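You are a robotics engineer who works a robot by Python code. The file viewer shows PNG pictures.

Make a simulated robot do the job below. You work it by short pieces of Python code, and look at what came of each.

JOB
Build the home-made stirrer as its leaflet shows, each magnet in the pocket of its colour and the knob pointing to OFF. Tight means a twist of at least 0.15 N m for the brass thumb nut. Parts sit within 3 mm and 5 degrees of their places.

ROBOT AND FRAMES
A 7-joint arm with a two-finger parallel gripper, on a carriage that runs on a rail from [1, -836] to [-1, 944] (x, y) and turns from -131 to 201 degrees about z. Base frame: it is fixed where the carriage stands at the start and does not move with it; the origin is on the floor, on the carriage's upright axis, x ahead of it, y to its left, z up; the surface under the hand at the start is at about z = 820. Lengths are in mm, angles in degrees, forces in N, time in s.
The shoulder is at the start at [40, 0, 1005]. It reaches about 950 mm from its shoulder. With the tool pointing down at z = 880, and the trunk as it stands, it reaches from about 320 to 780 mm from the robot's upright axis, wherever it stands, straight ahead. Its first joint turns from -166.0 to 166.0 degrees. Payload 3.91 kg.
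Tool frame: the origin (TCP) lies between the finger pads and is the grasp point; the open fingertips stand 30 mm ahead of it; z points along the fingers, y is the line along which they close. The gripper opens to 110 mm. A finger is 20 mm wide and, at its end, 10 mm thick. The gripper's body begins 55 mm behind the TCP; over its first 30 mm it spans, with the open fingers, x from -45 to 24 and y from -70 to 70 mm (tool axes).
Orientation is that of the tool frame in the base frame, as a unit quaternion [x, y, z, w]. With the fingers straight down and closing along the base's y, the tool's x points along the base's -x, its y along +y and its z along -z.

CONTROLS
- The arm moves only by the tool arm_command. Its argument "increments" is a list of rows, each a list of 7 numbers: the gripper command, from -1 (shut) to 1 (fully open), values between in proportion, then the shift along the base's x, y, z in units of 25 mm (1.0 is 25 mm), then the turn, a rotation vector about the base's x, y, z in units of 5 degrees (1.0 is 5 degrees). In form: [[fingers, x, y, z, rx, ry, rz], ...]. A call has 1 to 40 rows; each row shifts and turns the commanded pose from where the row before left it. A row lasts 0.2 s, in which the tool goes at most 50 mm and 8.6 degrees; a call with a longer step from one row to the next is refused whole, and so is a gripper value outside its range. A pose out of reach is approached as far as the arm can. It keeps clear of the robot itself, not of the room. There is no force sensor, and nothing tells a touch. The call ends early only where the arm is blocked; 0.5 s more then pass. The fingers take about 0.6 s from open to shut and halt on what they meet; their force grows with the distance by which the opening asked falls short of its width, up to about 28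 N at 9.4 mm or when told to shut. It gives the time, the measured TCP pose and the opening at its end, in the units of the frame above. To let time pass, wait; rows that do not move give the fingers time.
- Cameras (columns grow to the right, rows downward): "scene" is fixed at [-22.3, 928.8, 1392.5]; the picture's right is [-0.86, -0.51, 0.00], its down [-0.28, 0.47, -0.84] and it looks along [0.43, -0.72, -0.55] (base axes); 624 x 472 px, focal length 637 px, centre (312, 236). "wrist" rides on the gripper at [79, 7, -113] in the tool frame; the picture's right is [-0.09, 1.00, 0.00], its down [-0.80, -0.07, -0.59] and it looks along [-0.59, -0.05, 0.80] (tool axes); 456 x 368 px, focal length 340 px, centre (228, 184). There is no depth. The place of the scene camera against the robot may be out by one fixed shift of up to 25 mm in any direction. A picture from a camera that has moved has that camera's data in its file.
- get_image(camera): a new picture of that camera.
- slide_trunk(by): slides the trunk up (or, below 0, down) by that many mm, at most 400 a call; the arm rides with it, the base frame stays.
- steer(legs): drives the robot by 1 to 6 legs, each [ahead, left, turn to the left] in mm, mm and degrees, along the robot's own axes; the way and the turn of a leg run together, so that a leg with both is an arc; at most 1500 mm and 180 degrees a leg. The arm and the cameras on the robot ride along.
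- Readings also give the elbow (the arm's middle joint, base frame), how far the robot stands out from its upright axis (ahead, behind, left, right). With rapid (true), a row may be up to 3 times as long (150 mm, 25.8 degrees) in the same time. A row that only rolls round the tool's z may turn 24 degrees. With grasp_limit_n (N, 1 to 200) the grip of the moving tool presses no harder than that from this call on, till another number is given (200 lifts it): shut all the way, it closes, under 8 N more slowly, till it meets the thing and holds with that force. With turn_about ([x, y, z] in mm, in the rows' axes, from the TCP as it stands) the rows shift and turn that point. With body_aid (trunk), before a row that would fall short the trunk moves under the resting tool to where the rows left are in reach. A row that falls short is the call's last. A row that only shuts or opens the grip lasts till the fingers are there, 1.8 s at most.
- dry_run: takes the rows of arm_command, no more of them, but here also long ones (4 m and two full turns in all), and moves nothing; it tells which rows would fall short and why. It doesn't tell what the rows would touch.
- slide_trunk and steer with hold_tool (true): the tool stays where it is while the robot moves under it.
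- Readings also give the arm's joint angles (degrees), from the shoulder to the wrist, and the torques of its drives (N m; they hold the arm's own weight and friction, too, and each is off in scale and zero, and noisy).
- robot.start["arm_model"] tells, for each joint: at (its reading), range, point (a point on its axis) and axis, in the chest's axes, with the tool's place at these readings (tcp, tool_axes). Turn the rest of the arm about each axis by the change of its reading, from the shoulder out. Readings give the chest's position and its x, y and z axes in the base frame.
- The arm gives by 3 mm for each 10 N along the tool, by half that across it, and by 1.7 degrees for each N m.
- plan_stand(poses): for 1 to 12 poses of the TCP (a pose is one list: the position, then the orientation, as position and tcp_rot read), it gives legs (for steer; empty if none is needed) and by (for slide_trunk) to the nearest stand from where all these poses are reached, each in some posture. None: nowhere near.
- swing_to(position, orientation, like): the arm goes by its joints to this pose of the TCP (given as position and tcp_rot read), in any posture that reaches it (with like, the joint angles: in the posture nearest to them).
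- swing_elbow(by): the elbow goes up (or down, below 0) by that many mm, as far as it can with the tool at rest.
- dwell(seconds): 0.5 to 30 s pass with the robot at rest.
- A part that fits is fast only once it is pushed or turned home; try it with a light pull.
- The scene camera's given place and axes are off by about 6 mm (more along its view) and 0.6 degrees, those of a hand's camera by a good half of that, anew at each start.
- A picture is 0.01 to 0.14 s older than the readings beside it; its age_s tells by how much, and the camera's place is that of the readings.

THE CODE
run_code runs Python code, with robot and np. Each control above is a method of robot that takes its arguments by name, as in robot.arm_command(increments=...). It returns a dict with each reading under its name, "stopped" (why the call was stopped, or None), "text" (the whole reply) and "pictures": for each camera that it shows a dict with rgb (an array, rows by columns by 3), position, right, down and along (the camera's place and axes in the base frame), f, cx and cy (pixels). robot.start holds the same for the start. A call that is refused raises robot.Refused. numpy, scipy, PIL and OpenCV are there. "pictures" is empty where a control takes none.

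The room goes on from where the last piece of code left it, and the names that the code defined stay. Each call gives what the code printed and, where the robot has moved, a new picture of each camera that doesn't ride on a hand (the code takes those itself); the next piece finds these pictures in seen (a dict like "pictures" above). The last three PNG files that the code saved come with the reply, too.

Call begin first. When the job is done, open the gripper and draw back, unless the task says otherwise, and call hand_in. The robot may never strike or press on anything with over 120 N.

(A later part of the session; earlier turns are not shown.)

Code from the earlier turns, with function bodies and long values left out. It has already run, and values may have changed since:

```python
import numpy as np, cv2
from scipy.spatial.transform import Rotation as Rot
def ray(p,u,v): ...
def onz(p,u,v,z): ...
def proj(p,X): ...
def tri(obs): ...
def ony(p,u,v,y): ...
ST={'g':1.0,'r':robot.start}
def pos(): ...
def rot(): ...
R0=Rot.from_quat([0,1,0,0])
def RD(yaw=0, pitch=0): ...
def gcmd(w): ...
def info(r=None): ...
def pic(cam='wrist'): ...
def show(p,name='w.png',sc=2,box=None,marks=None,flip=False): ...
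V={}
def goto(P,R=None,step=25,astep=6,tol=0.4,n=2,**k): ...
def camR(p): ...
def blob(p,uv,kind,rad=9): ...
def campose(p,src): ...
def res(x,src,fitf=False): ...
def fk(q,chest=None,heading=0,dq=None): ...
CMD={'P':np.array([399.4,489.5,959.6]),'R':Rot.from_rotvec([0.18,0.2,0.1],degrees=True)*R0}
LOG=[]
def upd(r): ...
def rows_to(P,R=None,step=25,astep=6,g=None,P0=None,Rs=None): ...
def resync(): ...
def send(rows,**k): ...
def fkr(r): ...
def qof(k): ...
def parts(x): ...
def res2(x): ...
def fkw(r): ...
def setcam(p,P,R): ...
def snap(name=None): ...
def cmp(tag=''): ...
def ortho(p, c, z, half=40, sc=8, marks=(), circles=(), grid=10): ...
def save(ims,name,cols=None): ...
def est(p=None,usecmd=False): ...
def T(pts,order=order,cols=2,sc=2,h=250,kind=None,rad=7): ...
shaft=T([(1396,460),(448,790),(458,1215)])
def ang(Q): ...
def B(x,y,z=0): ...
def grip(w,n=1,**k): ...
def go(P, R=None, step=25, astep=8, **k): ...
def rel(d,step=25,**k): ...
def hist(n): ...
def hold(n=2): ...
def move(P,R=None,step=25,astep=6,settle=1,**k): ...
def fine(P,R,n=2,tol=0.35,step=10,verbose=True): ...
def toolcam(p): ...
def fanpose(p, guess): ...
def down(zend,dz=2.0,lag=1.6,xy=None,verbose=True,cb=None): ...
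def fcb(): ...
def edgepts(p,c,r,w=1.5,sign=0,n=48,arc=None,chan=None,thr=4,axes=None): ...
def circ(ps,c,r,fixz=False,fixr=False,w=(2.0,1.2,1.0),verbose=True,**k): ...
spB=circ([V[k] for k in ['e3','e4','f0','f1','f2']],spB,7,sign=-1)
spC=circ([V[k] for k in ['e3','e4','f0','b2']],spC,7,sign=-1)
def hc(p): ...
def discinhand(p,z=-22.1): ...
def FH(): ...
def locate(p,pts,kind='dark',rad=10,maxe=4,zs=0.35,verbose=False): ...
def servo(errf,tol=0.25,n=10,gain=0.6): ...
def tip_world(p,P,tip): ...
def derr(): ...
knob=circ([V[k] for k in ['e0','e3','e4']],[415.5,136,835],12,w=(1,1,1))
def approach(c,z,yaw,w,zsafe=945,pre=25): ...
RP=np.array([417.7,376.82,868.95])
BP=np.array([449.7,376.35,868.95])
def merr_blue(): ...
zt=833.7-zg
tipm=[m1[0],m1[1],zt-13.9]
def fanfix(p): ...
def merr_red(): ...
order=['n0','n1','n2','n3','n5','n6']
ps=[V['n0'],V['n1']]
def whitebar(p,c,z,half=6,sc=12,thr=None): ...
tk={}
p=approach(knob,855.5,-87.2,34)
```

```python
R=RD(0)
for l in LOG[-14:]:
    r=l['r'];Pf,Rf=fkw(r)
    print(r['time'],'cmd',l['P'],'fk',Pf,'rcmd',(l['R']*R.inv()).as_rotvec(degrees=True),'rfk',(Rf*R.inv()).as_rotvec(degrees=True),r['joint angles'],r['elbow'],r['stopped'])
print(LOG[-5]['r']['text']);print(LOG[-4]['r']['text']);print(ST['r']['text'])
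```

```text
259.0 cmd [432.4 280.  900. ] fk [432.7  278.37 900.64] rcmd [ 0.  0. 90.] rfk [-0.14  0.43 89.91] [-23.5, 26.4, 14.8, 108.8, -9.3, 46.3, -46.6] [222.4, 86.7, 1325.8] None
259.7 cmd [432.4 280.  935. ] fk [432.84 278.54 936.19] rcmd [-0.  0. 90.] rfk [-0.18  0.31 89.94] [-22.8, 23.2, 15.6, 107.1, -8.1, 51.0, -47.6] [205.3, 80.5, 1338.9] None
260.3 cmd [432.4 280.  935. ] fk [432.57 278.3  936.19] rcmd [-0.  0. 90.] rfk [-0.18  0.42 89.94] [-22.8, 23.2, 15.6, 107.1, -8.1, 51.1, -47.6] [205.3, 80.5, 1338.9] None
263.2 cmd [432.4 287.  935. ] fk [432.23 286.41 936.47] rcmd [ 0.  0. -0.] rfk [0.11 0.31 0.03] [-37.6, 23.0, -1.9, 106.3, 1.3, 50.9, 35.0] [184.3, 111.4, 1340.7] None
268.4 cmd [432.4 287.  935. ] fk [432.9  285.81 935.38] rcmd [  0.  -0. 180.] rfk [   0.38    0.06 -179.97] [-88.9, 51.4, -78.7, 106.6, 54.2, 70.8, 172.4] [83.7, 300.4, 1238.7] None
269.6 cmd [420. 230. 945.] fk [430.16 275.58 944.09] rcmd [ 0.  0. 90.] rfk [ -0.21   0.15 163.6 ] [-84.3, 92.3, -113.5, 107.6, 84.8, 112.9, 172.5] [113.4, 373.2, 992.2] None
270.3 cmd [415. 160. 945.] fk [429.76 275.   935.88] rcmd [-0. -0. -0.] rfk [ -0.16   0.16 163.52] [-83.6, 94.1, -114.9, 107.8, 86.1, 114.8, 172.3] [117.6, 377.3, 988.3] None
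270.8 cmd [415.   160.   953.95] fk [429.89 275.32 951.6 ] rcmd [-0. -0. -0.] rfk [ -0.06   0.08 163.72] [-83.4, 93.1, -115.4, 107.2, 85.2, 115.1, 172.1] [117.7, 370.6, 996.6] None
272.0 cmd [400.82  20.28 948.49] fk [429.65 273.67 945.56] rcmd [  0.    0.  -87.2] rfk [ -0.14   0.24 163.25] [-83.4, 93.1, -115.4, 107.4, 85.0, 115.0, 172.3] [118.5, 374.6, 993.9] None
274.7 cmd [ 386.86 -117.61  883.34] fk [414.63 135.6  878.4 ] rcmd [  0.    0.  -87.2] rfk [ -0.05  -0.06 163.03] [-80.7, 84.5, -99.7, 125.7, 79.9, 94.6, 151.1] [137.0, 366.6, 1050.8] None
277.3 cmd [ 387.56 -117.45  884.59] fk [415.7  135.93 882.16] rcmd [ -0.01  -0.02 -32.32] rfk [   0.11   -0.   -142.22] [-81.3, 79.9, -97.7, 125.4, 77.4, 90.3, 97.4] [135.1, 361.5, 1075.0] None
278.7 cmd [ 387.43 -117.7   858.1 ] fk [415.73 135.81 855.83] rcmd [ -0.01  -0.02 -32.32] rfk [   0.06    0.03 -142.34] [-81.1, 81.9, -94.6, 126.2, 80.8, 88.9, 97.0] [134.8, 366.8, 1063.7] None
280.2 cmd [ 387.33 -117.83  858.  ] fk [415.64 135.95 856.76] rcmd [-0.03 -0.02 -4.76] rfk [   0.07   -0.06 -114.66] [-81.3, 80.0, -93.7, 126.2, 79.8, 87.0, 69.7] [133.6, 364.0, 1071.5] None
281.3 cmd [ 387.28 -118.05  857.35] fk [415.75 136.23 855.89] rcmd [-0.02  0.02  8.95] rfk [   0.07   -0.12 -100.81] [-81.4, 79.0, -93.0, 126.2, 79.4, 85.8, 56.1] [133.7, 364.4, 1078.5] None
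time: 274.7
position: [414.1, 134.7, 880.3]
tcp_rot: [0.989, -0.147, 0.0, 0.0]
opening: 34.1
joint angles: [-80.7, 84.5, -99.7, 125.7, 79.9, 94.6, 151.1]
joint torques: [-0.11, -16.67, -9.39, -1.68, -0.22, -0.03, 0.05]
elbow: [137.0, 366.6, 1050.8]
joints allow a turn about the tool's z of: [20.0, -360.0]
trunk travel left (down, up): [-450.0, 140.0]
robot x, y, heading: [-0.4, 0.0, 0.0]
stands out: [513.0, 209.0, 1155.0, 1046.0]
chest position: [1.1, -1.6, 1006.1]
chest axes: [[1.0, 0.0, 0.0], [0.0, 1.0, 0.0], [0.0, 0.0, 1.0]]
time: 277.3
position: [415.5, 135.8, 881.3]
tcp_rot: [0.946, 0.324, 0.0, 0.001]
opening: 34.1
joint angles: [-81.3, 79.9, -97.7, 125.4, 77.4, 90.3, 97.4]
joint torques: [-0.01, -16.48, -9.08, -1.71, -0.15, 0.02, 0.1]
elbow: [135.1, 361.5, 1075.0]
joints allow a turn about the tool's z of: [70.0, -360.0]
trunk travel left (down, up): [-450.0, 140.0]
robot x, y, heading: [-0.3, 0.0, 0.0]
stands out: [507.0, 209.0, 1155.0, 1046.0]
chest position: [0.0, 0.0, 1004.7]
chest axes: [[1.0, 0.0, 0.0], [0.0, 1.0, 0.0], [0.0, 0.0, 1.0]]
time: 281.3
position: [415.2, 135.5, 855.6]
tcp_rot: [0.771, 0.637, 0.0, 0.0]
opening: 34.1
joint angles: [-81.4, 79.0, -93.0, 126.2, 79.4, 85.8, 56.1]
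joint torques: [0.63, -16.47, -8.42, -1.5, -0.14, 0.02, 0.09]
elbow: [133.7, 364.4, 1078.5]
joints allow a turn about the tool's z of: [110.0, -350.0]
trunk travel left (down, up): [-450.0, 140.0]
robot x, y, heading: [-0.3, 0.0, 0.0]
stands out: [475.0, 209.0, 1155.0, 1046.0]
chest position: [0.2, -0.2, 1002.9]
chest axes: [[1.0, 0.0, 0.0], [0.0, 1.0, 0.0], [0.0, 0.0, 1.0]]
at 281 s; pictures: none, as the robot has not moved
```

```python
print(LOG[-9]['r']['text'])
class Short(Exception): pass
def resync():
    CMD['P'],CMD['R']=est()
def send(rows,check=True,**k):
    r=None
    for i in range(0,len(rows),40):
        ch=rows[i:i+40]
        if check and len(ch)>5:
            t=robot.dry_run(increments=ch)['text']
            if 'every row is in reach' not in t: raise Short('dry run: '+t)
        r=robot.arm_command(increments=ch,**k)
        for w in ch:
            CMD['P']=CMD['P']+25*np.array(w[1:4]);CMD['R']=Rot.from_rotvec(5*np.array(w[4:7]),degrees=True)*CMD['R']
        ST['g']=ch[-1][0]
        upd(r)
        P,R=est();dp=np.linalg.norm(P-CMD['P']);da=np.degrees((R*CMD['R'].inv()).magnitude())
        if r['stopped'] or dp>12 or da>4 or not r['text'].startswith('time') :
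            print('OFF TRACK',dp,da,r['stopped'],r['text']); resync(); raise Short()
    return r
def yawof(R):
    y=(R*R0.inv()).as_euler('ZYX',degrees=True)[0]; return (y+135)%360-135
_rows_to=rows_to
def rows_to(P,R=None,step=25,astep=6,g=None,P0=None,Rs=None):
    Rs=CMD['R'] if Rs is None else Rs;P0=CMD['P'] if P0 is None else np.array(P0,float)
    if R is not None and abs(yawof(R)-yawof(Rs))>150 and abs(R.apply([0,0,1])[2])>.8 and abs(Rs.apply([0,0,1])[2])>.8:
        Rm=RD((yawof(R)+yawof(Rs))/2);Pm=(P0+np.array(P))/2
        return _rows_to(Pm,Rm,step,astep,g,P0,Rs)+_rows_to(P,R,step,astep,g,Pm,Rm)
    return _rows_to(P,R,step,astep,g,P0,Rs)
resync()
rel([0,0,20],step=6);rel([0,0,90]);cmp()
r=upd(robot.swing_elbow(by=260));print(r['text']);cmp()
```

```text
time: 269.6
position: [429.1, 275.6, 937.4]
tcp_rot: [0.99, -0.143, 0.001, 0.001]
opening: 70.3
joint angles: [-84.3, 92.3, -113.5, 107.6, 84.8, 112.9, 172.5]
joint torques: [0.59, -19.73, -8.72, -0.25, -0.01, 0.02, 0.03]
elbow: [113.4, 373.2, 992.2]
out of reach, approached as far as the arm can: row 3 (row 3: joint 6, 7 at its end (1 is at the shoulder); short by 4.0 mm and 6.0 degrees)
joints allow a turn about the tool's z of: [0.0, -350.0]
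trunk travel left (down, up): [-450.0, 140.0]
robot x, y, heading: [-0.4, 0.0, 0.0]
stands out: [529.0, 209.0, 1155.0, 1046.0]
chest position: [1.1, -0.8, 997.0]
chest axes: [[1.0, 0.0001, 0.0], [-0.0001, 1.0, 0.0], [0.0, 0.0, 1.0]]
 t 283.7 cmd [415.77 136.13 965.82] est-cmd [-0.86  0.02 -1.1 ] rot [-0.05 -0.05 -0.02] open 34.1 q [-82.3, 71.9, -105.7, 121.0, 66.5, 93.3, 58.9] 
time: 286.0
position: [414.6, 134.9, 962.6]
tcp_rot: [0.771, 0.637, 0.0, 0.0]
opening: 34.1
joint angles: [-69.2, 15.4, -55.5, 121.0, 16.2, 51.1, 105.3]
joint torques: [-0.04, -9.7, -2.22, -6.48, -0.04, 0.09, -0.01]
elbow: [112.4, 101.3, 1368.2]
out of reach, approached as far as the arm can: row 1
trunk travel left (down, up): [-450.0, 140.0]
robot x, y, heading: [-0.4, 0.0, 0.0]
stands out: [474.0, 209.0, 1155.0, 1046.0]
chest position: [0.1, -0.0, 1005.1]
chest axes: [[1.0, 0.0, -0.0001], [0.0, 1.0, 0.0002], [0.0001, -0.0002, 1.0]]
 t 286.0 cmd [415.77 136.13 965.82] est-cmd [-0.42 -0.32 -2.12] rot [-0.01 -0.05 -0.08] open 34.1 q [-69.2, 15.4, -55.5, 121.0, 16.2, 51.1, 105.3]
at 286 s; pictures: scene
```

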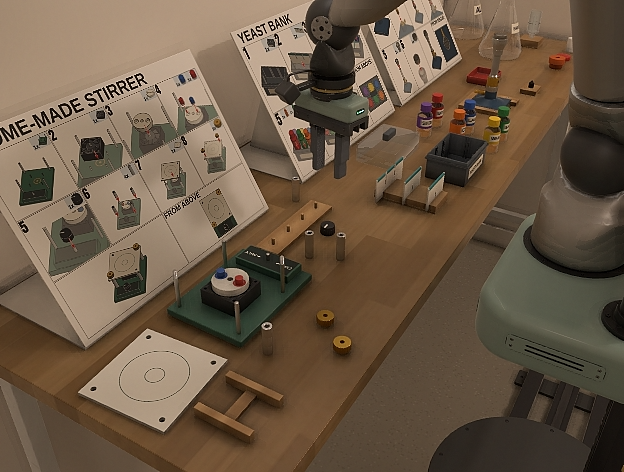

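```python
def send(rows,check=True,**k):
    r=None
    for i in range(0,len(rows),40):
        ch=rows[i:i+40]
        if check and len(ch)>5:
            t=robot.dry_run(increments=ch)['text']
            if 'every row is in reach' not in t: raise Short('dry run: '+t)
        r=robot.arm_command(increments=ch,**k)
        for w in ch:
            CMD['P']=CMD['P']+25*np.array(w[1:4]);CMD['R']=Rot.from_rotvec(5*np.array(w[4:7]),degrees=True)*CMD['R']
        ST['g']=ch[-1][0]
        upd(r)
        P,R=est();dp=np.linalg.norm(P-CMD['P']);da=np.degrees((R*CMD['R'].inv()).magnitude())
        if r['stopped'] or dp>12 or da>4 or 'out of reach' in r['text']:
            print('OFF TRACK',dp,da,r['stopped'],r['text']); resync(); raise Short()
    return r
resync()
p=approach(knob,855.5,-86.8,34);print(p['P'],ST['r']['chest position'],ST['r']['position'],ST['r']['joint angles']);zg=p['P'][2];zt=835.7-zg
q0=hc(p);k0=circ([q0],[0,0,zt],11.7,fixz=True,w=(1.5,1));print(whitebar(q0,[-6,0],zt,8))
grip(None,grasp_limit_n=25);send(hold(2));cmp()
rel([0,0,15],step=5);rel([0,0,75]);p=snap('kg');q=hc(p)
k1=circ([q],[0,0,zt],11.7,fixz=True,w=(1.5,1));wb=whitebar(q,[-6,0],zt,8);print(wb)
save([ortho(q0,[0,0],zt,20,15,circles=[(k0[0],k0[1],k0[3])],grid=5),ortho(q,[0,0],zt,20,15,circles=[(k1[0],k1[1],k1[3])],grid=5),ortho(q,[0,0],zt-15.9,20,15,circles=[(k1[0],k1[1],12.5)],grid=5)],'a.png')
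```

```text
at [416.01 135.92 855.75] err [0.36 0.24 0.25] [ 0.2   0.12 -0.01] open 34.1
[416.05 135.77 855.82] [0.1, 0.2, 1005.1] [415.2, 136.3, 855.7] [-54.8, 27.1, -40.8, 126.1, 30.3, 36.7, 79.0]
circle [ -0.02  -0.47 -20.12  11.72] n [48] mad 0.08
(array([ -6.07,  -0.47, -20.12]), np.float64(179.50999325006123), array([ 2.62, 10.82]))
 t 291.7 cmd [415.74 136.41 855.47] est-cmd [ 0.27 -0.49  0.28] rot [0.27 0.18 0.11] open 23.5 q [-54.8, 27.1, -40.8, 126.1, 30.3, 36.7, 78.9] 
circle [  0.07   0.02 -20.12  11.64] n [48] mad 0.12
(array([ -6.19,   0.1 , -20.12]), np.float64(179.4985498944251), array([ 2.61, 10.88]))
at 294 s; pictures: scene, a.png
```

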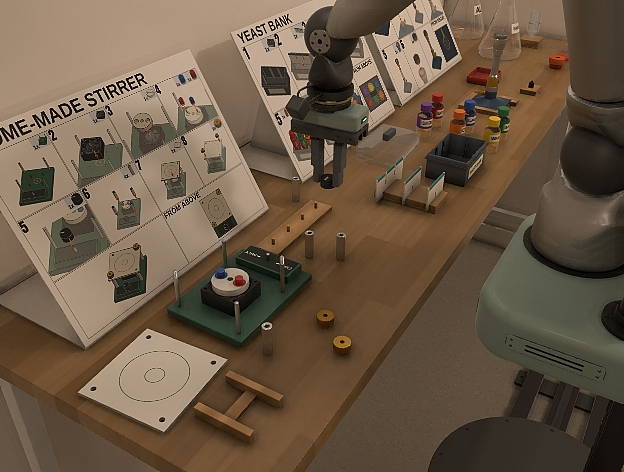

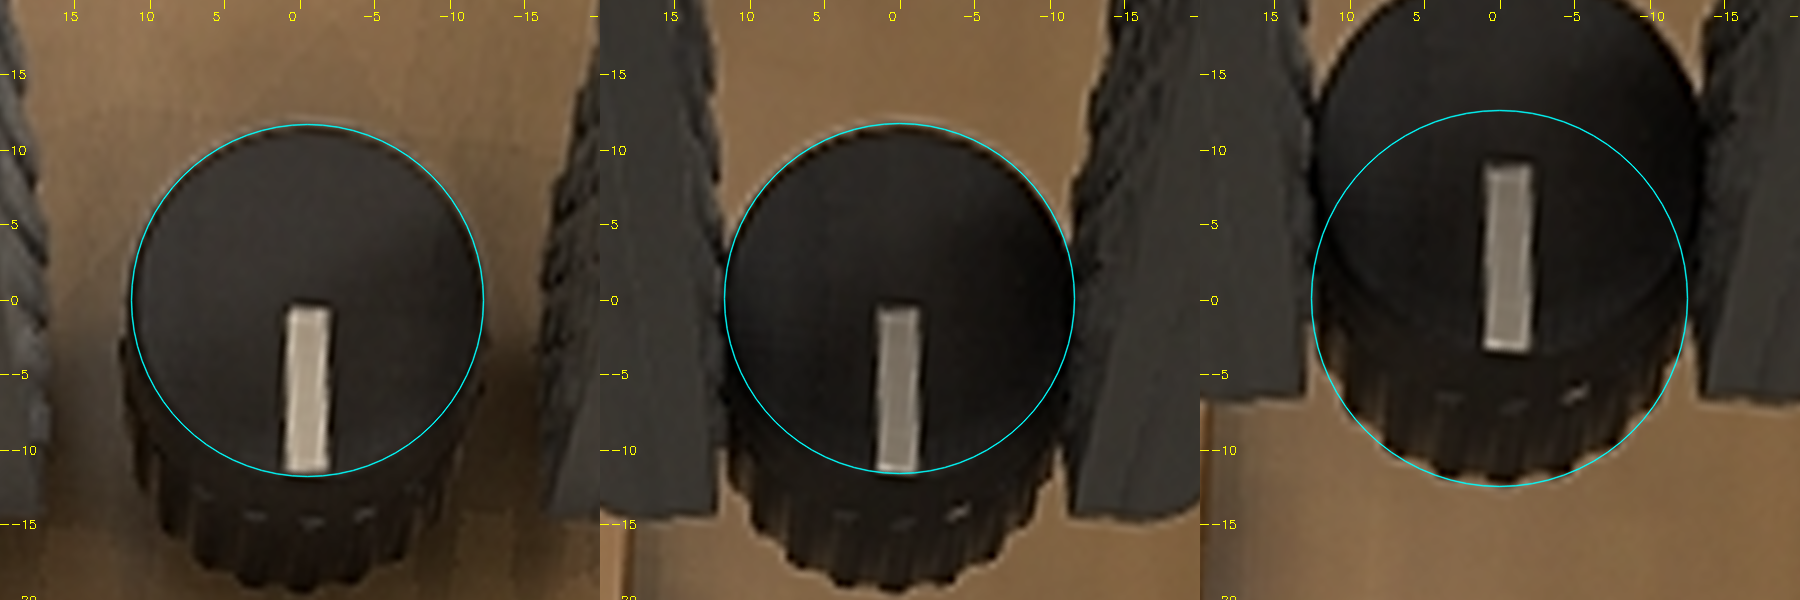

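```python
SH=np.array([432.6,287.24,847.4]);tipk=[0.0,0.03,zt-15.9]
def kerr():
    p=snap();c,a,sz=whitebar(p,tk['off'][:2],847.42,half=5)
    P=p['P']-(c-tk['off']);return np.r_[tip_world(p,P,tipk)-SH,(P-p['P'])[:2],sz]
R=RD(-0.43)
go([SH[0],SH[1],945],R);go([SH[0],SH[1],910],R,step=12);fine([SH[0],SH[1],897.5],R)
servo(kerr,n=8,tol=0.22,gain=0.55)
p=snap();show(p,sc=5,box=(130,0,330,200),marks=[tk['off'],[*SH[:2],858]])
```

```text
at [432.49 286.59 897.34] err [-0.11 -0.65 -0.16] [ 0.1  -0.23 -0.16] open 23.5
 err [-0.17 -0.02 13.9  -0.17  0.59  2.14  6.42]
at 299 s; pictures: scene, w.png
```

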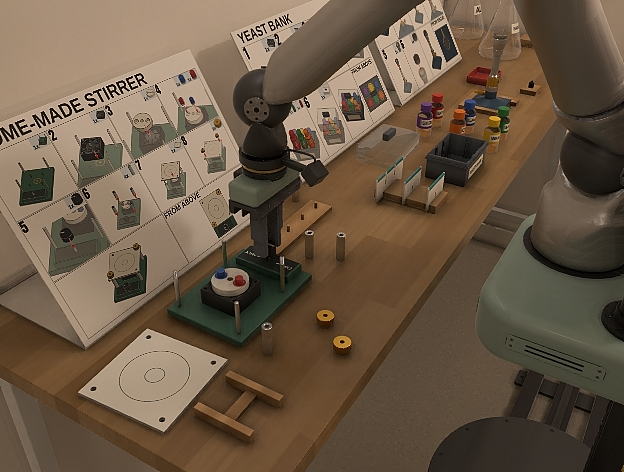

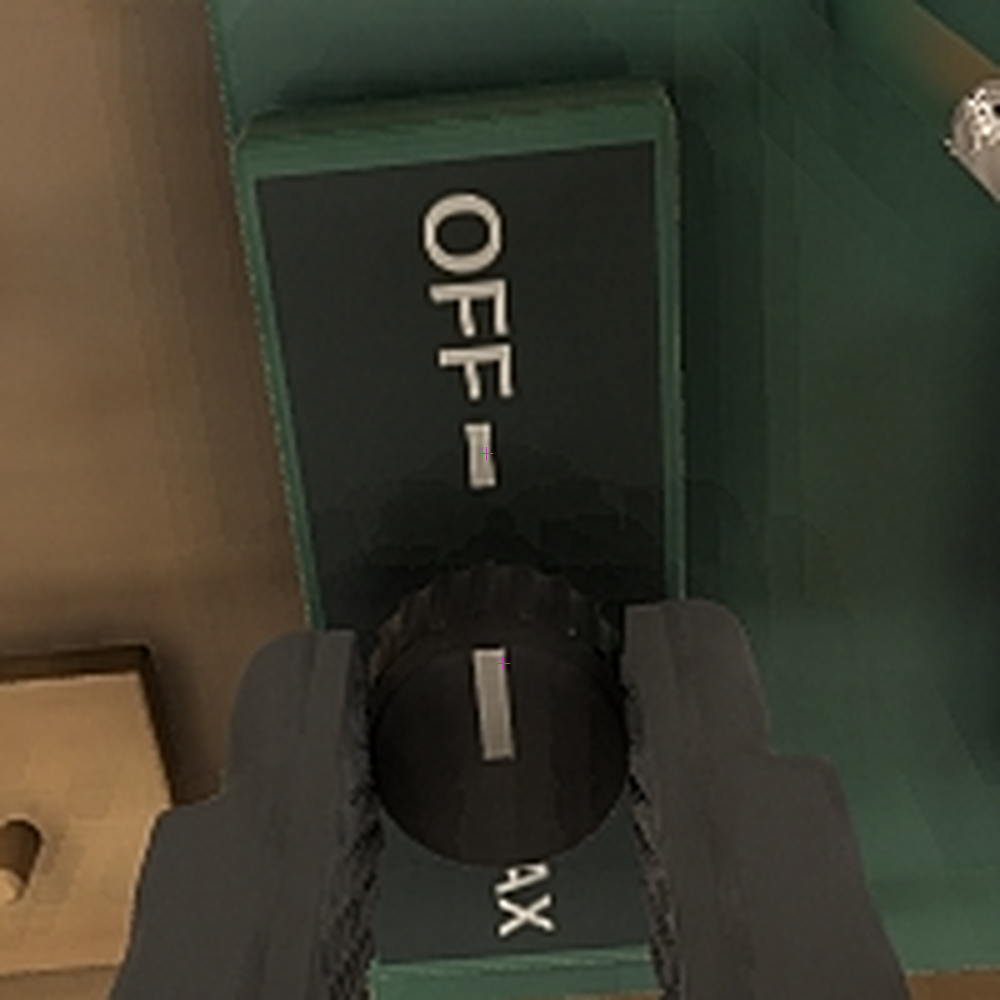

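```python
down(880,dz=1.4,lag=1.8,cb=lambda:kerr()[:3])
p=snap();show(p,sc=5,box=(130,0,330,200));print(whitebar(hc(p),[-6,0],zt,8))
```

```text
z [431.96 288.01 896.47] lag 0.52 [-0.02  0.03  0.16] 23.5 [-17.35, -1.5, -6.4] [-0.78  0.88 13.08]
 z [432.01 287.2  894.55] lag 0.01 [-0.06  0.08  0.16] 23.5 [-17.06, -1.79, -6.09] [-0.21  0.2  11.04]
 z [432.49 287.29 893.51] lag 0.37 [-0.09  0.06  0.16] 23.5 [-16.39, -1.7, -5.82] [-0.34  0.2  10.15]
 z [432.04 286.99 892.03] lag 0.29 [-0.07  0.07  0.16] 23.5 [-16.9, -1.84, -6.15] [-0.49  0.17  8.54]
 z [431.72 287.42 890.53] lag 0.19 [-0.04  0.09  0.23] 23.5 [-17.26, -1.6, -5.99] [-0.4   0.13  7.07]
 z [432.3  286.84 889.72] lag 0.78 [-0.03  0.08  0.08] 23.5 [-17.5, -1.41, -6.31] [-0.58  0.05  6.35]
 z [431.83 287.14 887.91] lag 0.37 [-0.09  0.05  0.23] 23.5 [-16.65, -1.83, -5.49] [-0.45  0.1   4.67]
 z [432.34 287.39 886.53] lag 0.39 [-0.02  0.    0.21] 23.5 [-17.33, -2.31, -5.67] [-0.39  0.16  3.16]
 z [432.98 287.07 885.7 ] lag 0.96 [-0.01 -0.01  0.12] 23.5 [-16.64, -1.33, -6.22] [-0.47  0.15  2.26]
 z [432.17 287.34 884.83] lag 1.49 [-0.11  0.16  0.18] 23.5 [-15.48, -2.01, -5.49] [-0.33 -0.07  1.45]
 z [432.45 287.14 884.29] lag 2.35 [-0.21  0.06  0.14] 23.5 [-15.39, -0.79, -5.3] [-0.2  -0.09  1.17]
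(array([ -6.21,   0.1 , -20.12]), np.float64(179.59322129742768), array([ 2.59, 10.8 ]))
at 305 s; pictures: scene, w.png
```

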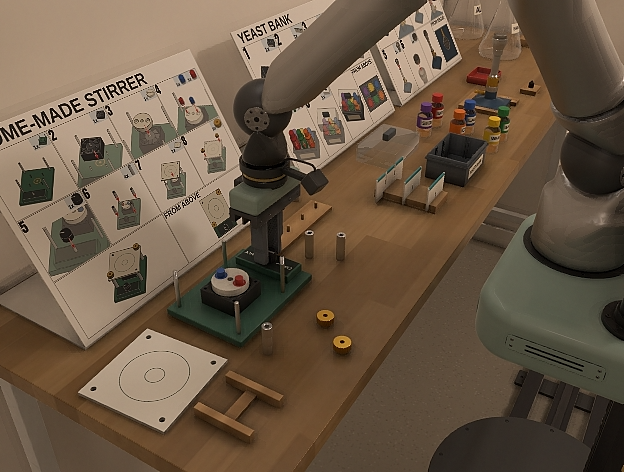

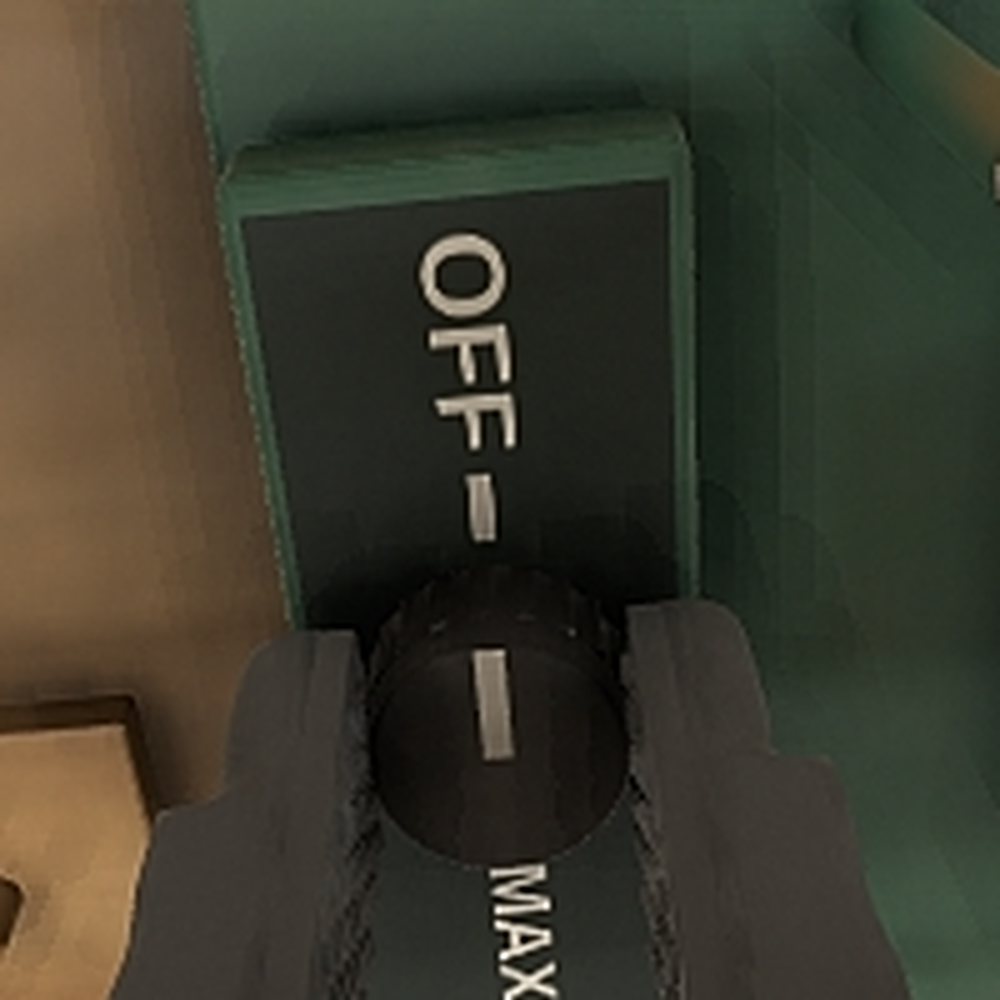

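```python
for i in range(4):
    rel([0,0,-1.2],step=1.2,settle=2);P,_=est();print(P[2]-CMD['P'][2],ST['r']['joint torques'],kerr()[:3],whitebar(hc(snap()),[-6,0],zt,8)[:2])
```

```text
4.325638026619117 [0.67, -13.89, -0.84, -4.02, -0.04, -0.41, 0.0] [-0.33 -0.04  1.47] (array([ -6.2 ,   0.12, -20.12]), np.float64(179.94478200428003))
5.58377657828953 [0.36, -12.33, -1.22, -3.56, -0.04, -0.39, 0.01] [-0.34 -0.02  1.5 ] (array([ -6.25,   0.14, -20.12]), np.float64(179.54013553203077))
6.121625763765792 [0.26, -11.3, -0.9, -3.51, -0.08, -0.42, 0.1] [-0.11 -0.04  0.94] (array([ -6.23,   0.13, -20.12]), np.float64(179.75417810651152))
7.4382299391384095 [-0.62, -10.15, 0.3, -2.7, 0.25, -0.39, 0.01] [-0.14 -0.02  1.05] (array([ -6.22,   0.12, -20.12]), np.float64(179.77682009279064))
at 308 s; pictures: scene
```

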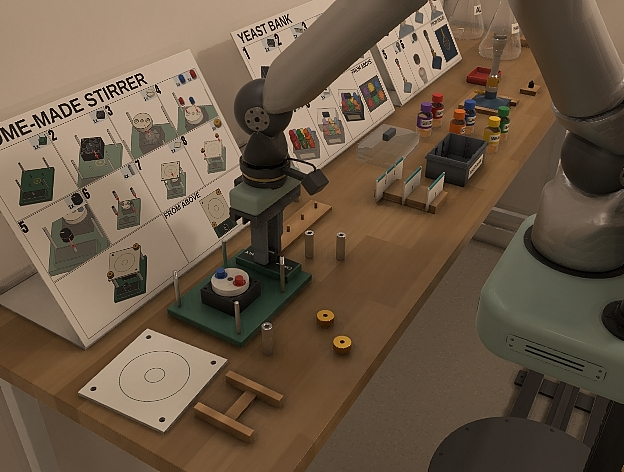

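```python
rel([0,0,6.5],step=2,settle=2)
for i in range(3):
    P,_=est();print(P[2]-CMD['P'][2],ST['r']['joint torques'],kerr()[:3]);rel([0,0,1.0],step=1.2,settle=2)
P,_=est();print(P[2]-CMD['P'][2],ST['r']['joint torques'],kerr()[:3])
rel([0,0,-8.0],step=1.2,settle=2);P,_=est();print(P[2]-CMD['P'][2],ST['r']['joint torques'],kerr()[:3])
```

```text
1.2069780614079946 [-0.89, -15.81, -0.72, -5.77, 0.31, 0.02, 0.06] [-0.23 -0.04  1.27]
0.5986733475491519 [-0.77, -17.06, -0.81, -6.3, 0.3, 0.15, 0.1] [-0.36 -0.02  1.6 ]
-0.4008504952093972 [-1.37, -18.0, -0.98, -6.82, 0.31, 0.22, 0.04] [-0.28 -0.04  1.43]
-1.5242889141879914 [0.26, -19.5, -1.5, -7.35, 0.02, 0.33, 0.08] [-0.23 -0.13  1.32]
5.960857418512546 [0.25, -12.86, -0.58, -4.03, 0.01, -0.44, 0.02] [-0.13 -0.09  1.03]
at 314 s; pictures: scene
```

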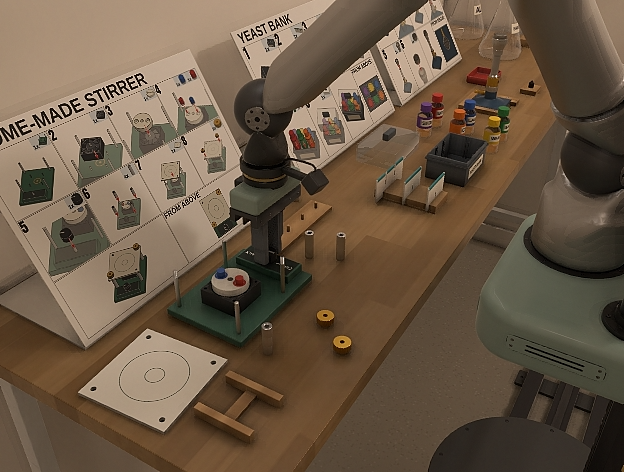

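```python
rel([0,0,5.3],step=2,settle=2)
grip(38);send(hold(1));rel([0,0,20],step=6);rel([0,0,30]);p=snap('knobdone');print(whitebar(p,[SH[0]-6,SH[1]],864.3,8))
save(ortho(p,SH,864.3,40,8),'a.png')
def pickspacer(c,yaw=0,z=873):
    p=approach(c,z,yaw,30,pre=30);zg=p['P'][2];zt=865.6-zg
    q0=hc(p);k0=circ([q0],[0,0,zt],6.85,fixz=True,sign=-1,w=(2,1.2,1))
    if np.linalg.norm(k0[:2])>2.5: show(p);raise Exception('spacer off')
    grip(None,grasp_limit_n=15);send(hold(2));cmp()
    rel([0,0,12],step=5);go([c[0],c[1],975]);p=snap('sg');q=hc(p)
    k1=circ([q],[k0[0],0,zt],6.85,fixz=True,w=(1.2,1))
    save([ortho(q0,[0,0],zt,15,15,circles=[(k0[0],k0[1],k0[3])],grid=5),ortho(q,[0,0],zt,15,15,circles=[(k1[0],k1[1],k1[3])],grid=5),ortho(q,[0,0],819.8-zg,15,15,circles=[(k1[0],k1[1],6.9)],grid=5)],'b.png')
    return np.array([k1[0],k1[1],819.8-zg]),zt
tips,zt=pickspacer(spC)
```

```text
(array([426.93, 287.46, 864.3 ]), np.float64(179.12024240747093), array([ 2.65, 10.73]))
at [404.39 213.71 872.83] err [-0.64  0.26 -0.17] [ 0.21 -0.22  0.03] open 30.6
circle [ 1.02 -0.45 -7.06  6.88] n [48] mad 0.17
 t 325.7 cmd [404.06 213.39 870.91] est-cmd [0.33 0.31 1.91] rot [0.1  0.06 0.  ] open 13.1 q [-52.3, 23.6, -25.5, 121.7, 16.5, 37.6, 15.5] 
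circle [ 1.11  0.02 -7.06  6.68] n [48] mad 0.12
at 328 s; pictures: scene, a.png, b.png
```

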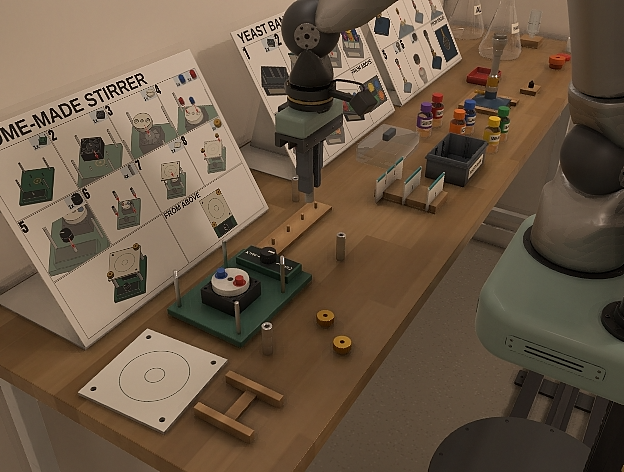

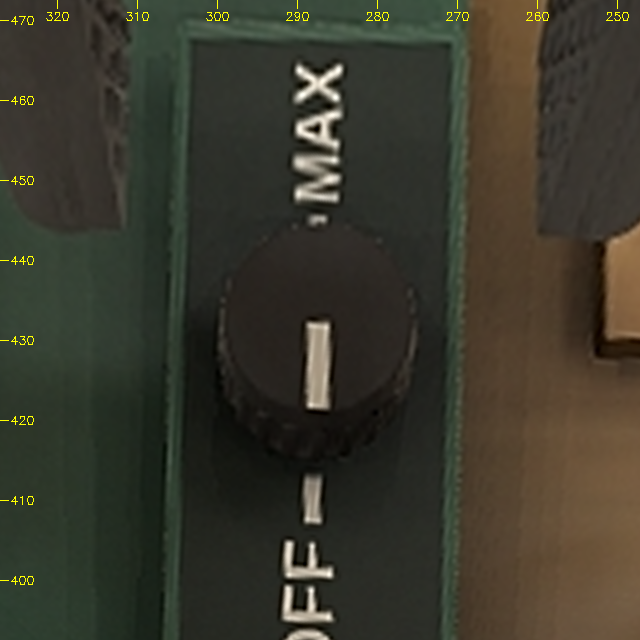

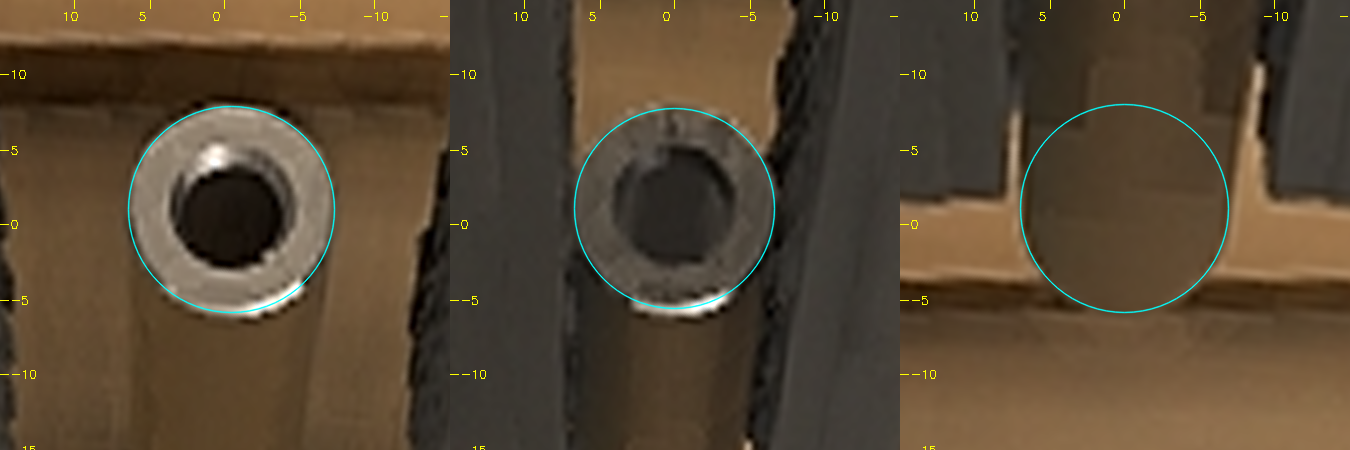

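```python
POST={(a,b):B(52*a,52*b,895.5 if a==b else 885.5)-[0,0.15,0] for a in(-1,1) for b in(-1,1)}
def loc(p):
    P=locate(p,FH(),maxe=4,rad=8)
    return p['P'] if P is None else P
def mkerr(target,tip):
    def f():
        p=snap();P=loc(p);return np.r_[tip_world(p,P,tip)-target,(P-p['P'])[:2]]
    return f
def hoverspacer(key,tips,yaw=0):
    R=RD(yaw);t=POST[key];off=(R*R0.inv()).apply(tips);P=t-off
    go([P[0],P[1],975],R);fine([P[0],P[1],P[2]+24],R,n=1)
    p=snap();locate(p,FH(),maxe=4,rad=8,verbose=True);setcam(p,loc(p),p['RR'])
    im=ortho(p,t,t[2],12,20,circles=[(t[0],t[1],3)],grid=5)
    go([P[0],P[1],P[2]+3],None,step=7)
    f=mkerr(t,tips);servo(f,tol=0.35,n=5,gain=0.6)
    p=snap();setcam(p,loc(p),p['RR'])
    save([im,ortho(p,t,833.8,12,20,circles=[(t[0],t[1],3)],grid=5)],'a.png');show(p,sc=2,box=(0,0,456,260),marks=FH())
    return f
f=hoverspacer((1,-1),tips)
```

```text
at [484.08 324.17 962.04] err [ 0.29  0.28 -0.31] [-0.03 -0.07  0.04] open 13.1
n 2 shift [-0.37 -0.02  0.17] res [-0.09 -0.1   0.09  0.1 ]
 err [-0.34 -0.97  3.63 -0.17 -0.15]
 err [-1.05 -0.21  3.89 -0.43 -0.16]
 err [-0.13  0.25  4.18 -0.11 -0.85]
at 333 s; pictures: scene, a.png, w.png
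```

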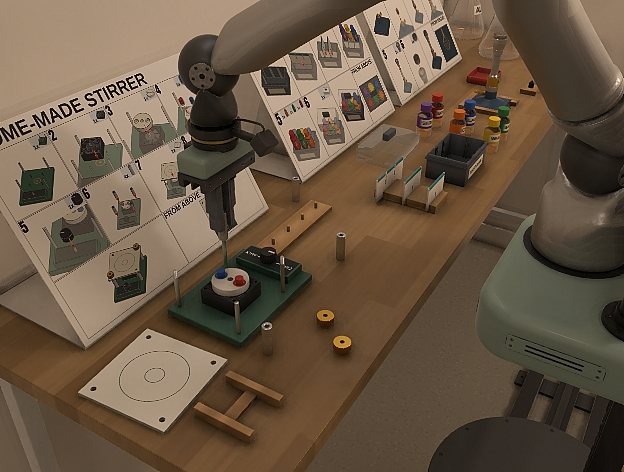

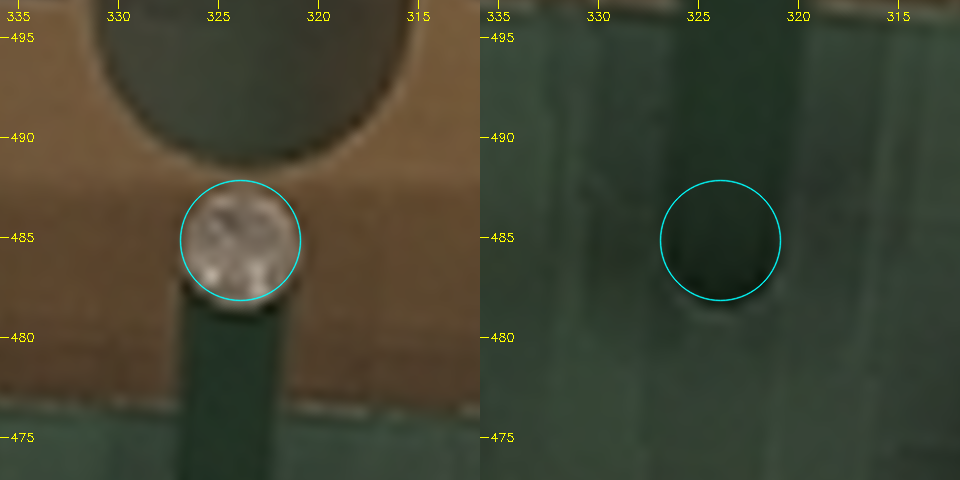

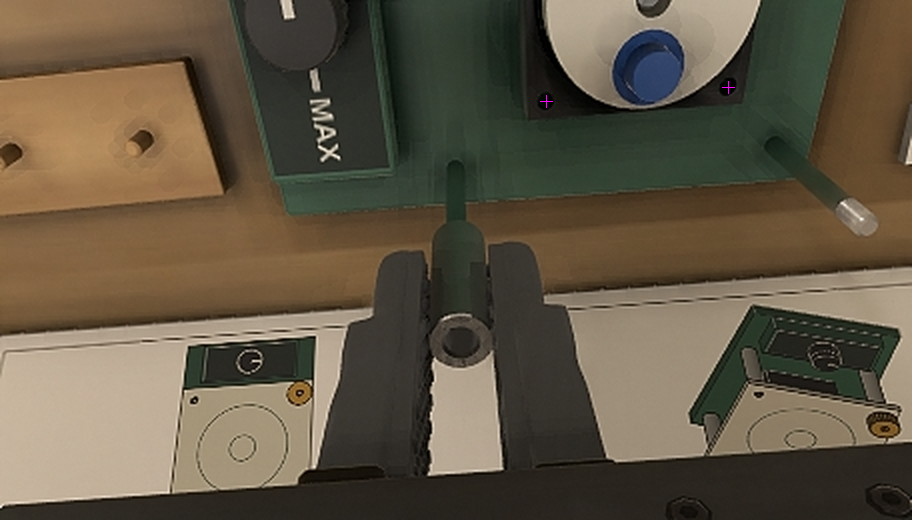

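```python
def slide(key,tips,zt,f):
    t=POST[key]
    def cb():
        e=f();return np.r_[e[:3],circ([hc(snap())],[tips[0],tips[1],zt],6.8,fixz=True,w=(1.5,1),verbose=False)[:2]]
    if down(t[2]-tips[2]-6,dz=1.6,lag=2.0,cb=cb): print('blocked at entry');return False
    zs=833.8-tips[2]
    while est()[0][2]>zs+6:
        e=f();z0=est()[0][2];dz=min(8,z0-zs-4)
        move(CMD['P']+[-np.clip(.5*e[0],-.5,.5),-np.clip(.5*e[1],-.5,.5),-dz],None,step=3);z1=est()[0][2];print('  z',z1,cb())
        if z1>z0-dz+2.2: print('blocked');return False
    down(zs-3,dz=1.4,lag=1.4,cb=cb)
    return True
ok=slide((1,-1),tips,zt,f);show(snap(),sc=2,box=(0,0,456,260))
```

```text
z [484.24 324.31 941.01] lag 0.13 [ 0.   -0.12  0.03] 13.1 [-19.24, -2.08, -7.0] [-0.11  0.18  2.56  1.16  0.03]
 z [484.43 323.96 939.44] lag 0.16 [-0.04 -0.15  0.08] 13.1 [-19.73, -2.11, -7.09] [-0.1   0.19  1.34  1.14  0.04]
 z [483.83 324.38 937.04] lag -0.64 [-0.05 -0.09  0.06] 13.1 [-19.16, -1.92, -6.91] [ 0.09  0.22 -1.04  1.1   0.04]
 z [484.34 324.28 936.45] lag 0.37 [-0.01 -0.13  0.13] 13.1 [-18.84, -1.9, -6.75] [ 0.09  0.13 -1.96  1.14  0.09]
 z [484.17 323.88 933.8 ] lag -0.68 [-0.05 -0.09  0.05] 13.1 [-19.28, -2.26, -6.86] [ 0.18  0.24 -4.63  1.13  0.08]
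 z [484.28 323.96 932.34] lag -0.54 [-0.07 -0.09  0.12] 13.1 [-19.25, -1.81, -6.94] [ 0.17  0.05 -5.7   1.09  0.04]
 z [484.46 324.27 932.08] lag -0.27 [ 0.02 -0.13  0.08] 13.1 [-20.38, -2.24, -7.21] [ 0.05 -0.05 -6.43  1.13  0.09]
  z 923.7767745613589 [  0.28   0.08 -14.58   1.15   0.09]
  z 916.2830808828257 [  0.02  -0.01 -21.84   1.05   0.14]
  z 907.9604397300864 [  0.     0.24 -30.3    1.17   0.09]
  z 899.9114315155447 [ -0.03   0.85 -38.47   1.19   0.04]
  z 892.2183651440171 [  0.46   0.56 -46.12   1.26   0.02]
 z [484.09 323.95 889.89] lag -0.92 [-0.1  -0.09  0.08] 13.1 [-20.18, -2.16, -6.54] [  0.41   0.13 -48.38   1.21   0.06]
 z [483.99 324.85 888.86] lag -0.56 [-0.02 -0.12  0.1 ] 13.1 [-20.05, -1.93, -6.09] [  0.43   0.88 -49.37   1.16   0.  ]
 z [483.82 324.22 887.65] lag -0.37 [-0.06 -0.05  0.14] 13.1 [-20.14, -2.1, -6.47] [  0.08   0.37 -50.77   1.03   0.05]
 z [483.97 324.63 886.35] lag -0.27 [-0.01 -0.12  0.09] 13.1 [-20.22, -1.93, -6.53] [  0.36   0.58 -52.02   1.11  -0.18]
 z [483.82 324.34 885.89] lag 0.68 [-0.02 -0.13  0.08] 13.1 [-18.71, -1.89, -6.05] [  0.25   0.33 -52.43   1.19  -0.11]
 z [483.45 324.89 885.  ] lag 1.18 [ 0.   -0.15  0.13] 13.1 [-16.57, -1.81, -5.09] [ -0.04   0.81 -53.17   1.14  -0.15]
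 z [483.95 325.3  885.42] lag 1.76 [ 0.04 -0.2   0.15] 13.1 [-16.6, -1.58, -4.6] [  0.43   1.19 -52.8    1.14  -0.15]
at 345 s; pictures: scene, w.png
```

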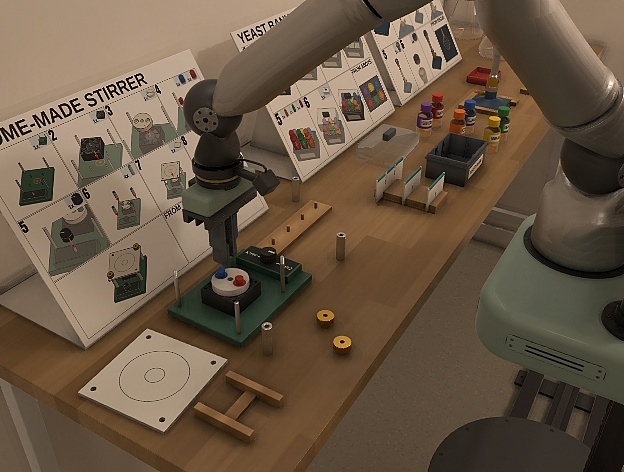

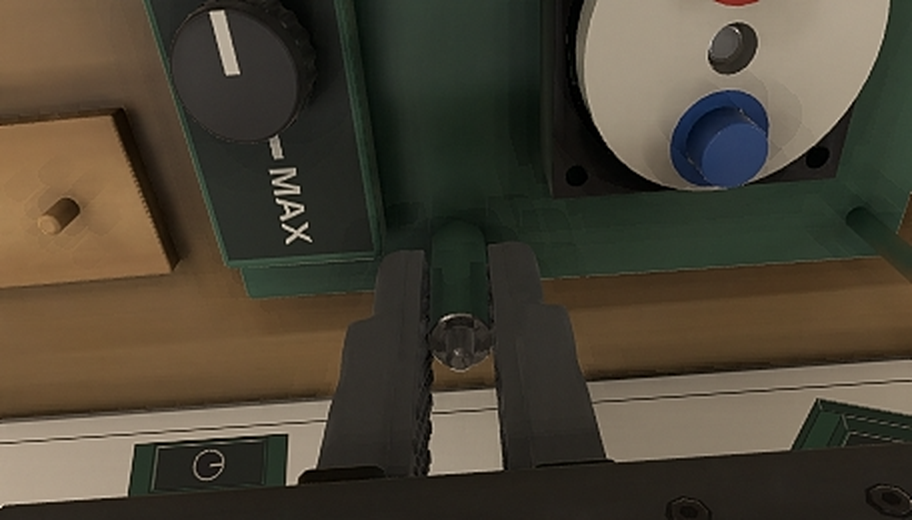

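```python
def release(w=28,up=1.8,z=975):
    rel([0,0,up],step=2,settle=1);grip(w);send(hold(1));rel([0,0,15],step=5);P=est()[0];go([P[0],P[1],z],step=15)
release(z=950)
go([510,74,945],RD(0));p=snap('sD');spD=circ([p,V['e5']],[518.95,73.26,865.5],6.85,fixz=True,sign=-1)
tips,zt=pickspacer(spD)
go([486,300,985],RD(0));f=hoverspacer((1,1),tips)
```

```text
circle [519.02  73.11 865.5    6.9 ] n [48, 48] mad 0.24
at [519.87  72.16 873.16] err [ 0.85 -0.95  0.16] [ 0.27 -0.28 -0.45] open 30.3
circle [-0.57  0.4  -7.44  6.89] n [48] mad 0.10
 t 358.8 cmd [517.7   72.53 872.26] est-cmd [ 1.16 -0.47  0.13] rot [ 0.24  0.24 -0.14] open 12.9 q [-30.1, 31.2, -27.2, 109.7, 20.4, 43.7, -8.3] 
circle [-0.01 -0.02 -7.44  6.53] n [48] mad 0.31
at [486.49 428.57 973.41] err [-0.11  0.64  0.67] [-0.08  0.2   0.14] open 12.9
n 2 shift [ 0.08 -0.51 -0.01] res [ 0.01  0.06 -0.01 -0.06]
 err [-0.51 -1.26  2.87 -0.53 -0.04]
 err [-0.17  0.03  3.03 -0.45 -0.51]
at 368 s; pictures: scene, b.png, a.png, w.png
```

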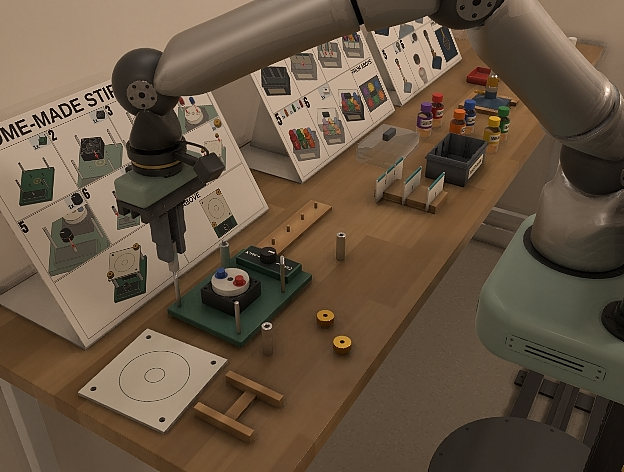

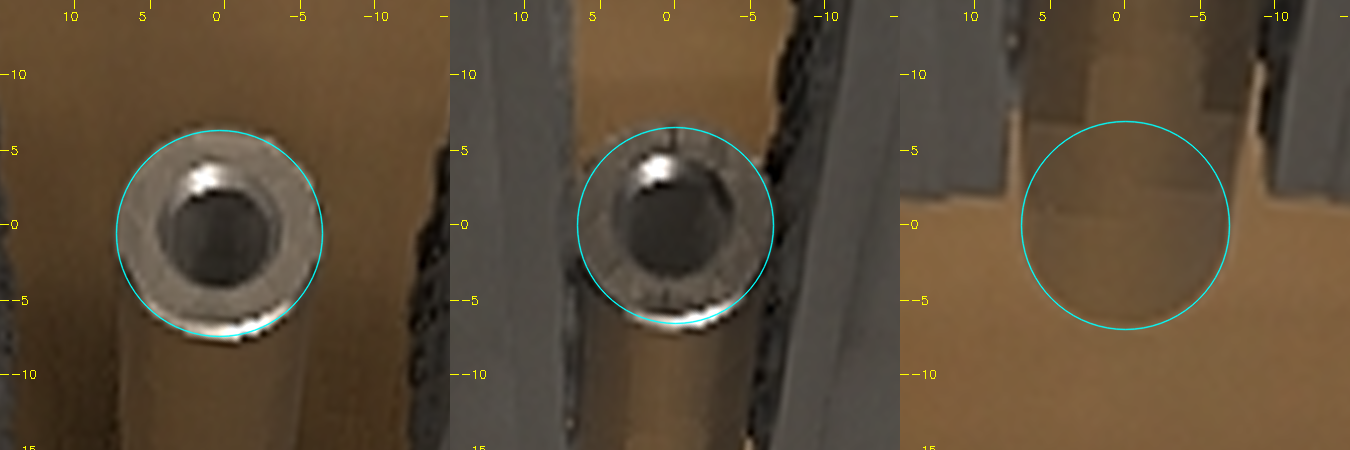

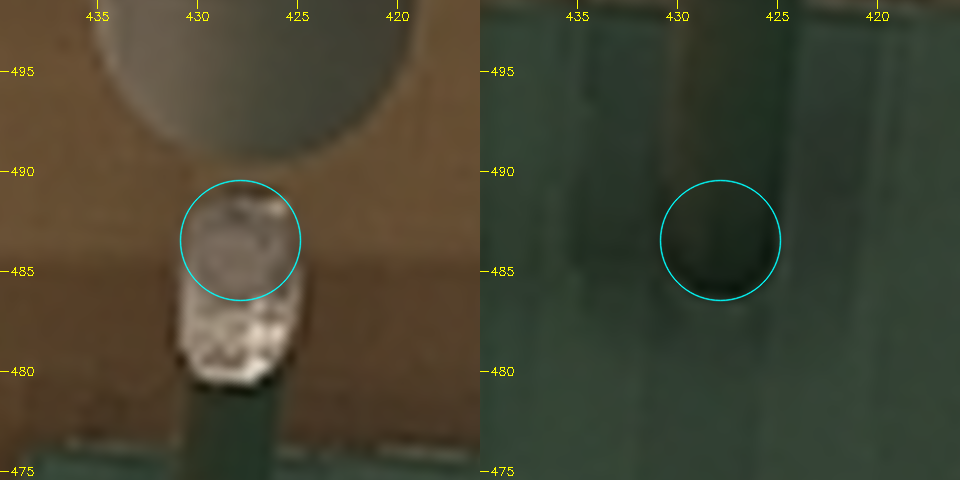

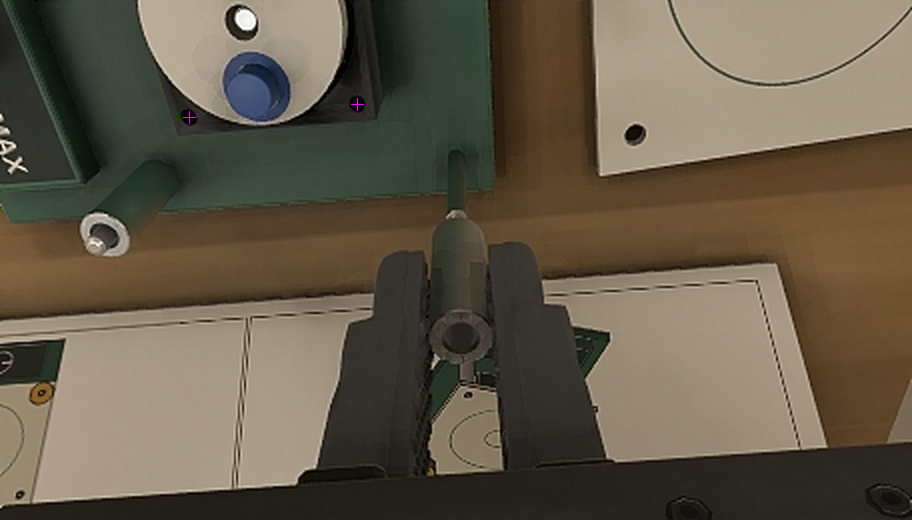

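```python
ok=slide((1,1),tips,zt,f);show(snap(),'c.png',sc=2,box=(0,0,456,260))
if ok:
    release(z=950)
    tips,zt=pickspacer(spB)
    f=hoverspacer((-1,-1),tips)
```

```text
z [487.26 428.26 949.87] lag -0.41 [-0.14  0.25  0.13] 12.9 [-22.44, -2.0, -7.1] [-0.08  0.01  1.32  0.51  0.11]
 z [487.28 428.46 948.39] lag -0.28 [-0.11  0.26  0.08] 12.9 [-22.48, -1.91, -7.28] [ 0.02 -0.   -0.21  0.55  0.12]
 z [486.93 428.86 946.54] lag -0.53 [-0.11  0.27  0.19] 12.9 [-22.74, -2.05, -7.76] [ 0.01  0.08 -1.99  0.56  0.12]
 z [487.07 428.03 944.83] lag -0.65 [-0.13  0.25  0.13] 12.9 [-22.39, -2.28, -8.22] [-0.48 -0.26 -3.78  0.51  0.11]
 z [486.57 427.97 943.55] lag -0.32 [-0.19  0.28  0.11] 12.9 [-22.25, -1.83, -7.31] [-0.26 -0.37 -5.16  0.5   0.09]
 z [486.26 428.13 942.4 ] lag -0.35 [-0.17  0.32  0.15] 12.9 [-22.69, -2.05, -7.54] [-0.4  -0.27 -6.33  0.51  0.1 ]
  z 934.0339436722669 [ -0.     0.13 -14.83   0.51   0.1 ]
  z 926.4048800300161 [  0.23  -0.1  -22.29   0.49   0.09]
  z 918.1629422398065 [  0.07  -0.18 -30.46   0.47   0.11]
  z 909.4529575215901 [  0.06  -0.26 -39.33   0.64   0.05]
  z 901.6232305811722 [ -0.08  -0.44 -46.98   0.45   0.16]
  z 894.0301563261085 [ -0.07  -0.08 -54.87   0.51  -0.03]
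  z 891.4344578719453 [ -0.29   0.9  -57.35   0.5   -0.01]
 z [487.48 427.91 888.77] lag -1.26 [-0.27  0.38  0.15] 12.9 [-22.68, -2.37, -7.71] [ -0.05  -0.21 -59.99   0.48  -0.03]
 z [487.22 428.79 888.4 ] lag -0.24 [-0.21  0.36  0.2 ] 12.9 [-22.98, -2.66, -7.77] [ -0.2   -0.05 -60.44   0.44  -0.04]
 z [486.9  428.46 886.85] lag -0.39 [-0.22  0.43  0.14] 12.9 [-22.61, -2.51, -7.8] [ -0.12  -0.13 -61.97   0.64  -0.06]
 z [487.13 428.21 886.79] lag 0.96 [-0.11  0.24  0.1 ] 12.9 [-20.74, -1.83, -6.22] [ -0.16  -0.09 -61.88   0.63  -0.08]
 z [486.97 428.48 885.96] lag 1.53 [-0.21  0.37  0.14] 12.9 [-20.24, -2.0, -5.98] [  0.08  -0.22 -62.57   0.63  -0.13]
at [360.28 193.12 873.49] err [0.55 0.65 0.49] [-0.02  0.11  0.06] open 30.2
circle [-0.89 -0.81 -7.82  6.78] n [48] mad 0.24
 t 392.5 cmd [358.39 193.84 872.57] est-cmd [ 0.69 -1.24  0.99] rot [-0.12  0.32  0.25] open 13.1 q [-55.9, 18.3, -27.6, 130.3, 14.9, 34.5, 16.9] 
circle [ 0.26  0.1  -7.82  6.8 ] n [48] mad 0.22
at [381.3  325.25 974.13] err [ 0.64 -0.26  1.01] [-0.01  0.11  0.06] open 13.1
n 2 shift [-0.63 -0.03  0.01] res [-0.01  0.06  0.01 -0.06]
 err [-1.05  0.26  2.99 -0.41 -0.55]
 err [-1.06  0.27  2.84 -0.39 -0.56]
 err [-1.15  0.28  2.96 -0.47 -0.55]
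 err [ 0.41  0.09  2.64 -0.13 -0.12]
 err [ 0.43  0.11  2.66 -0.11 -0.09]
at 402 s; pictures: scene, b.png, a.png, w.png
```

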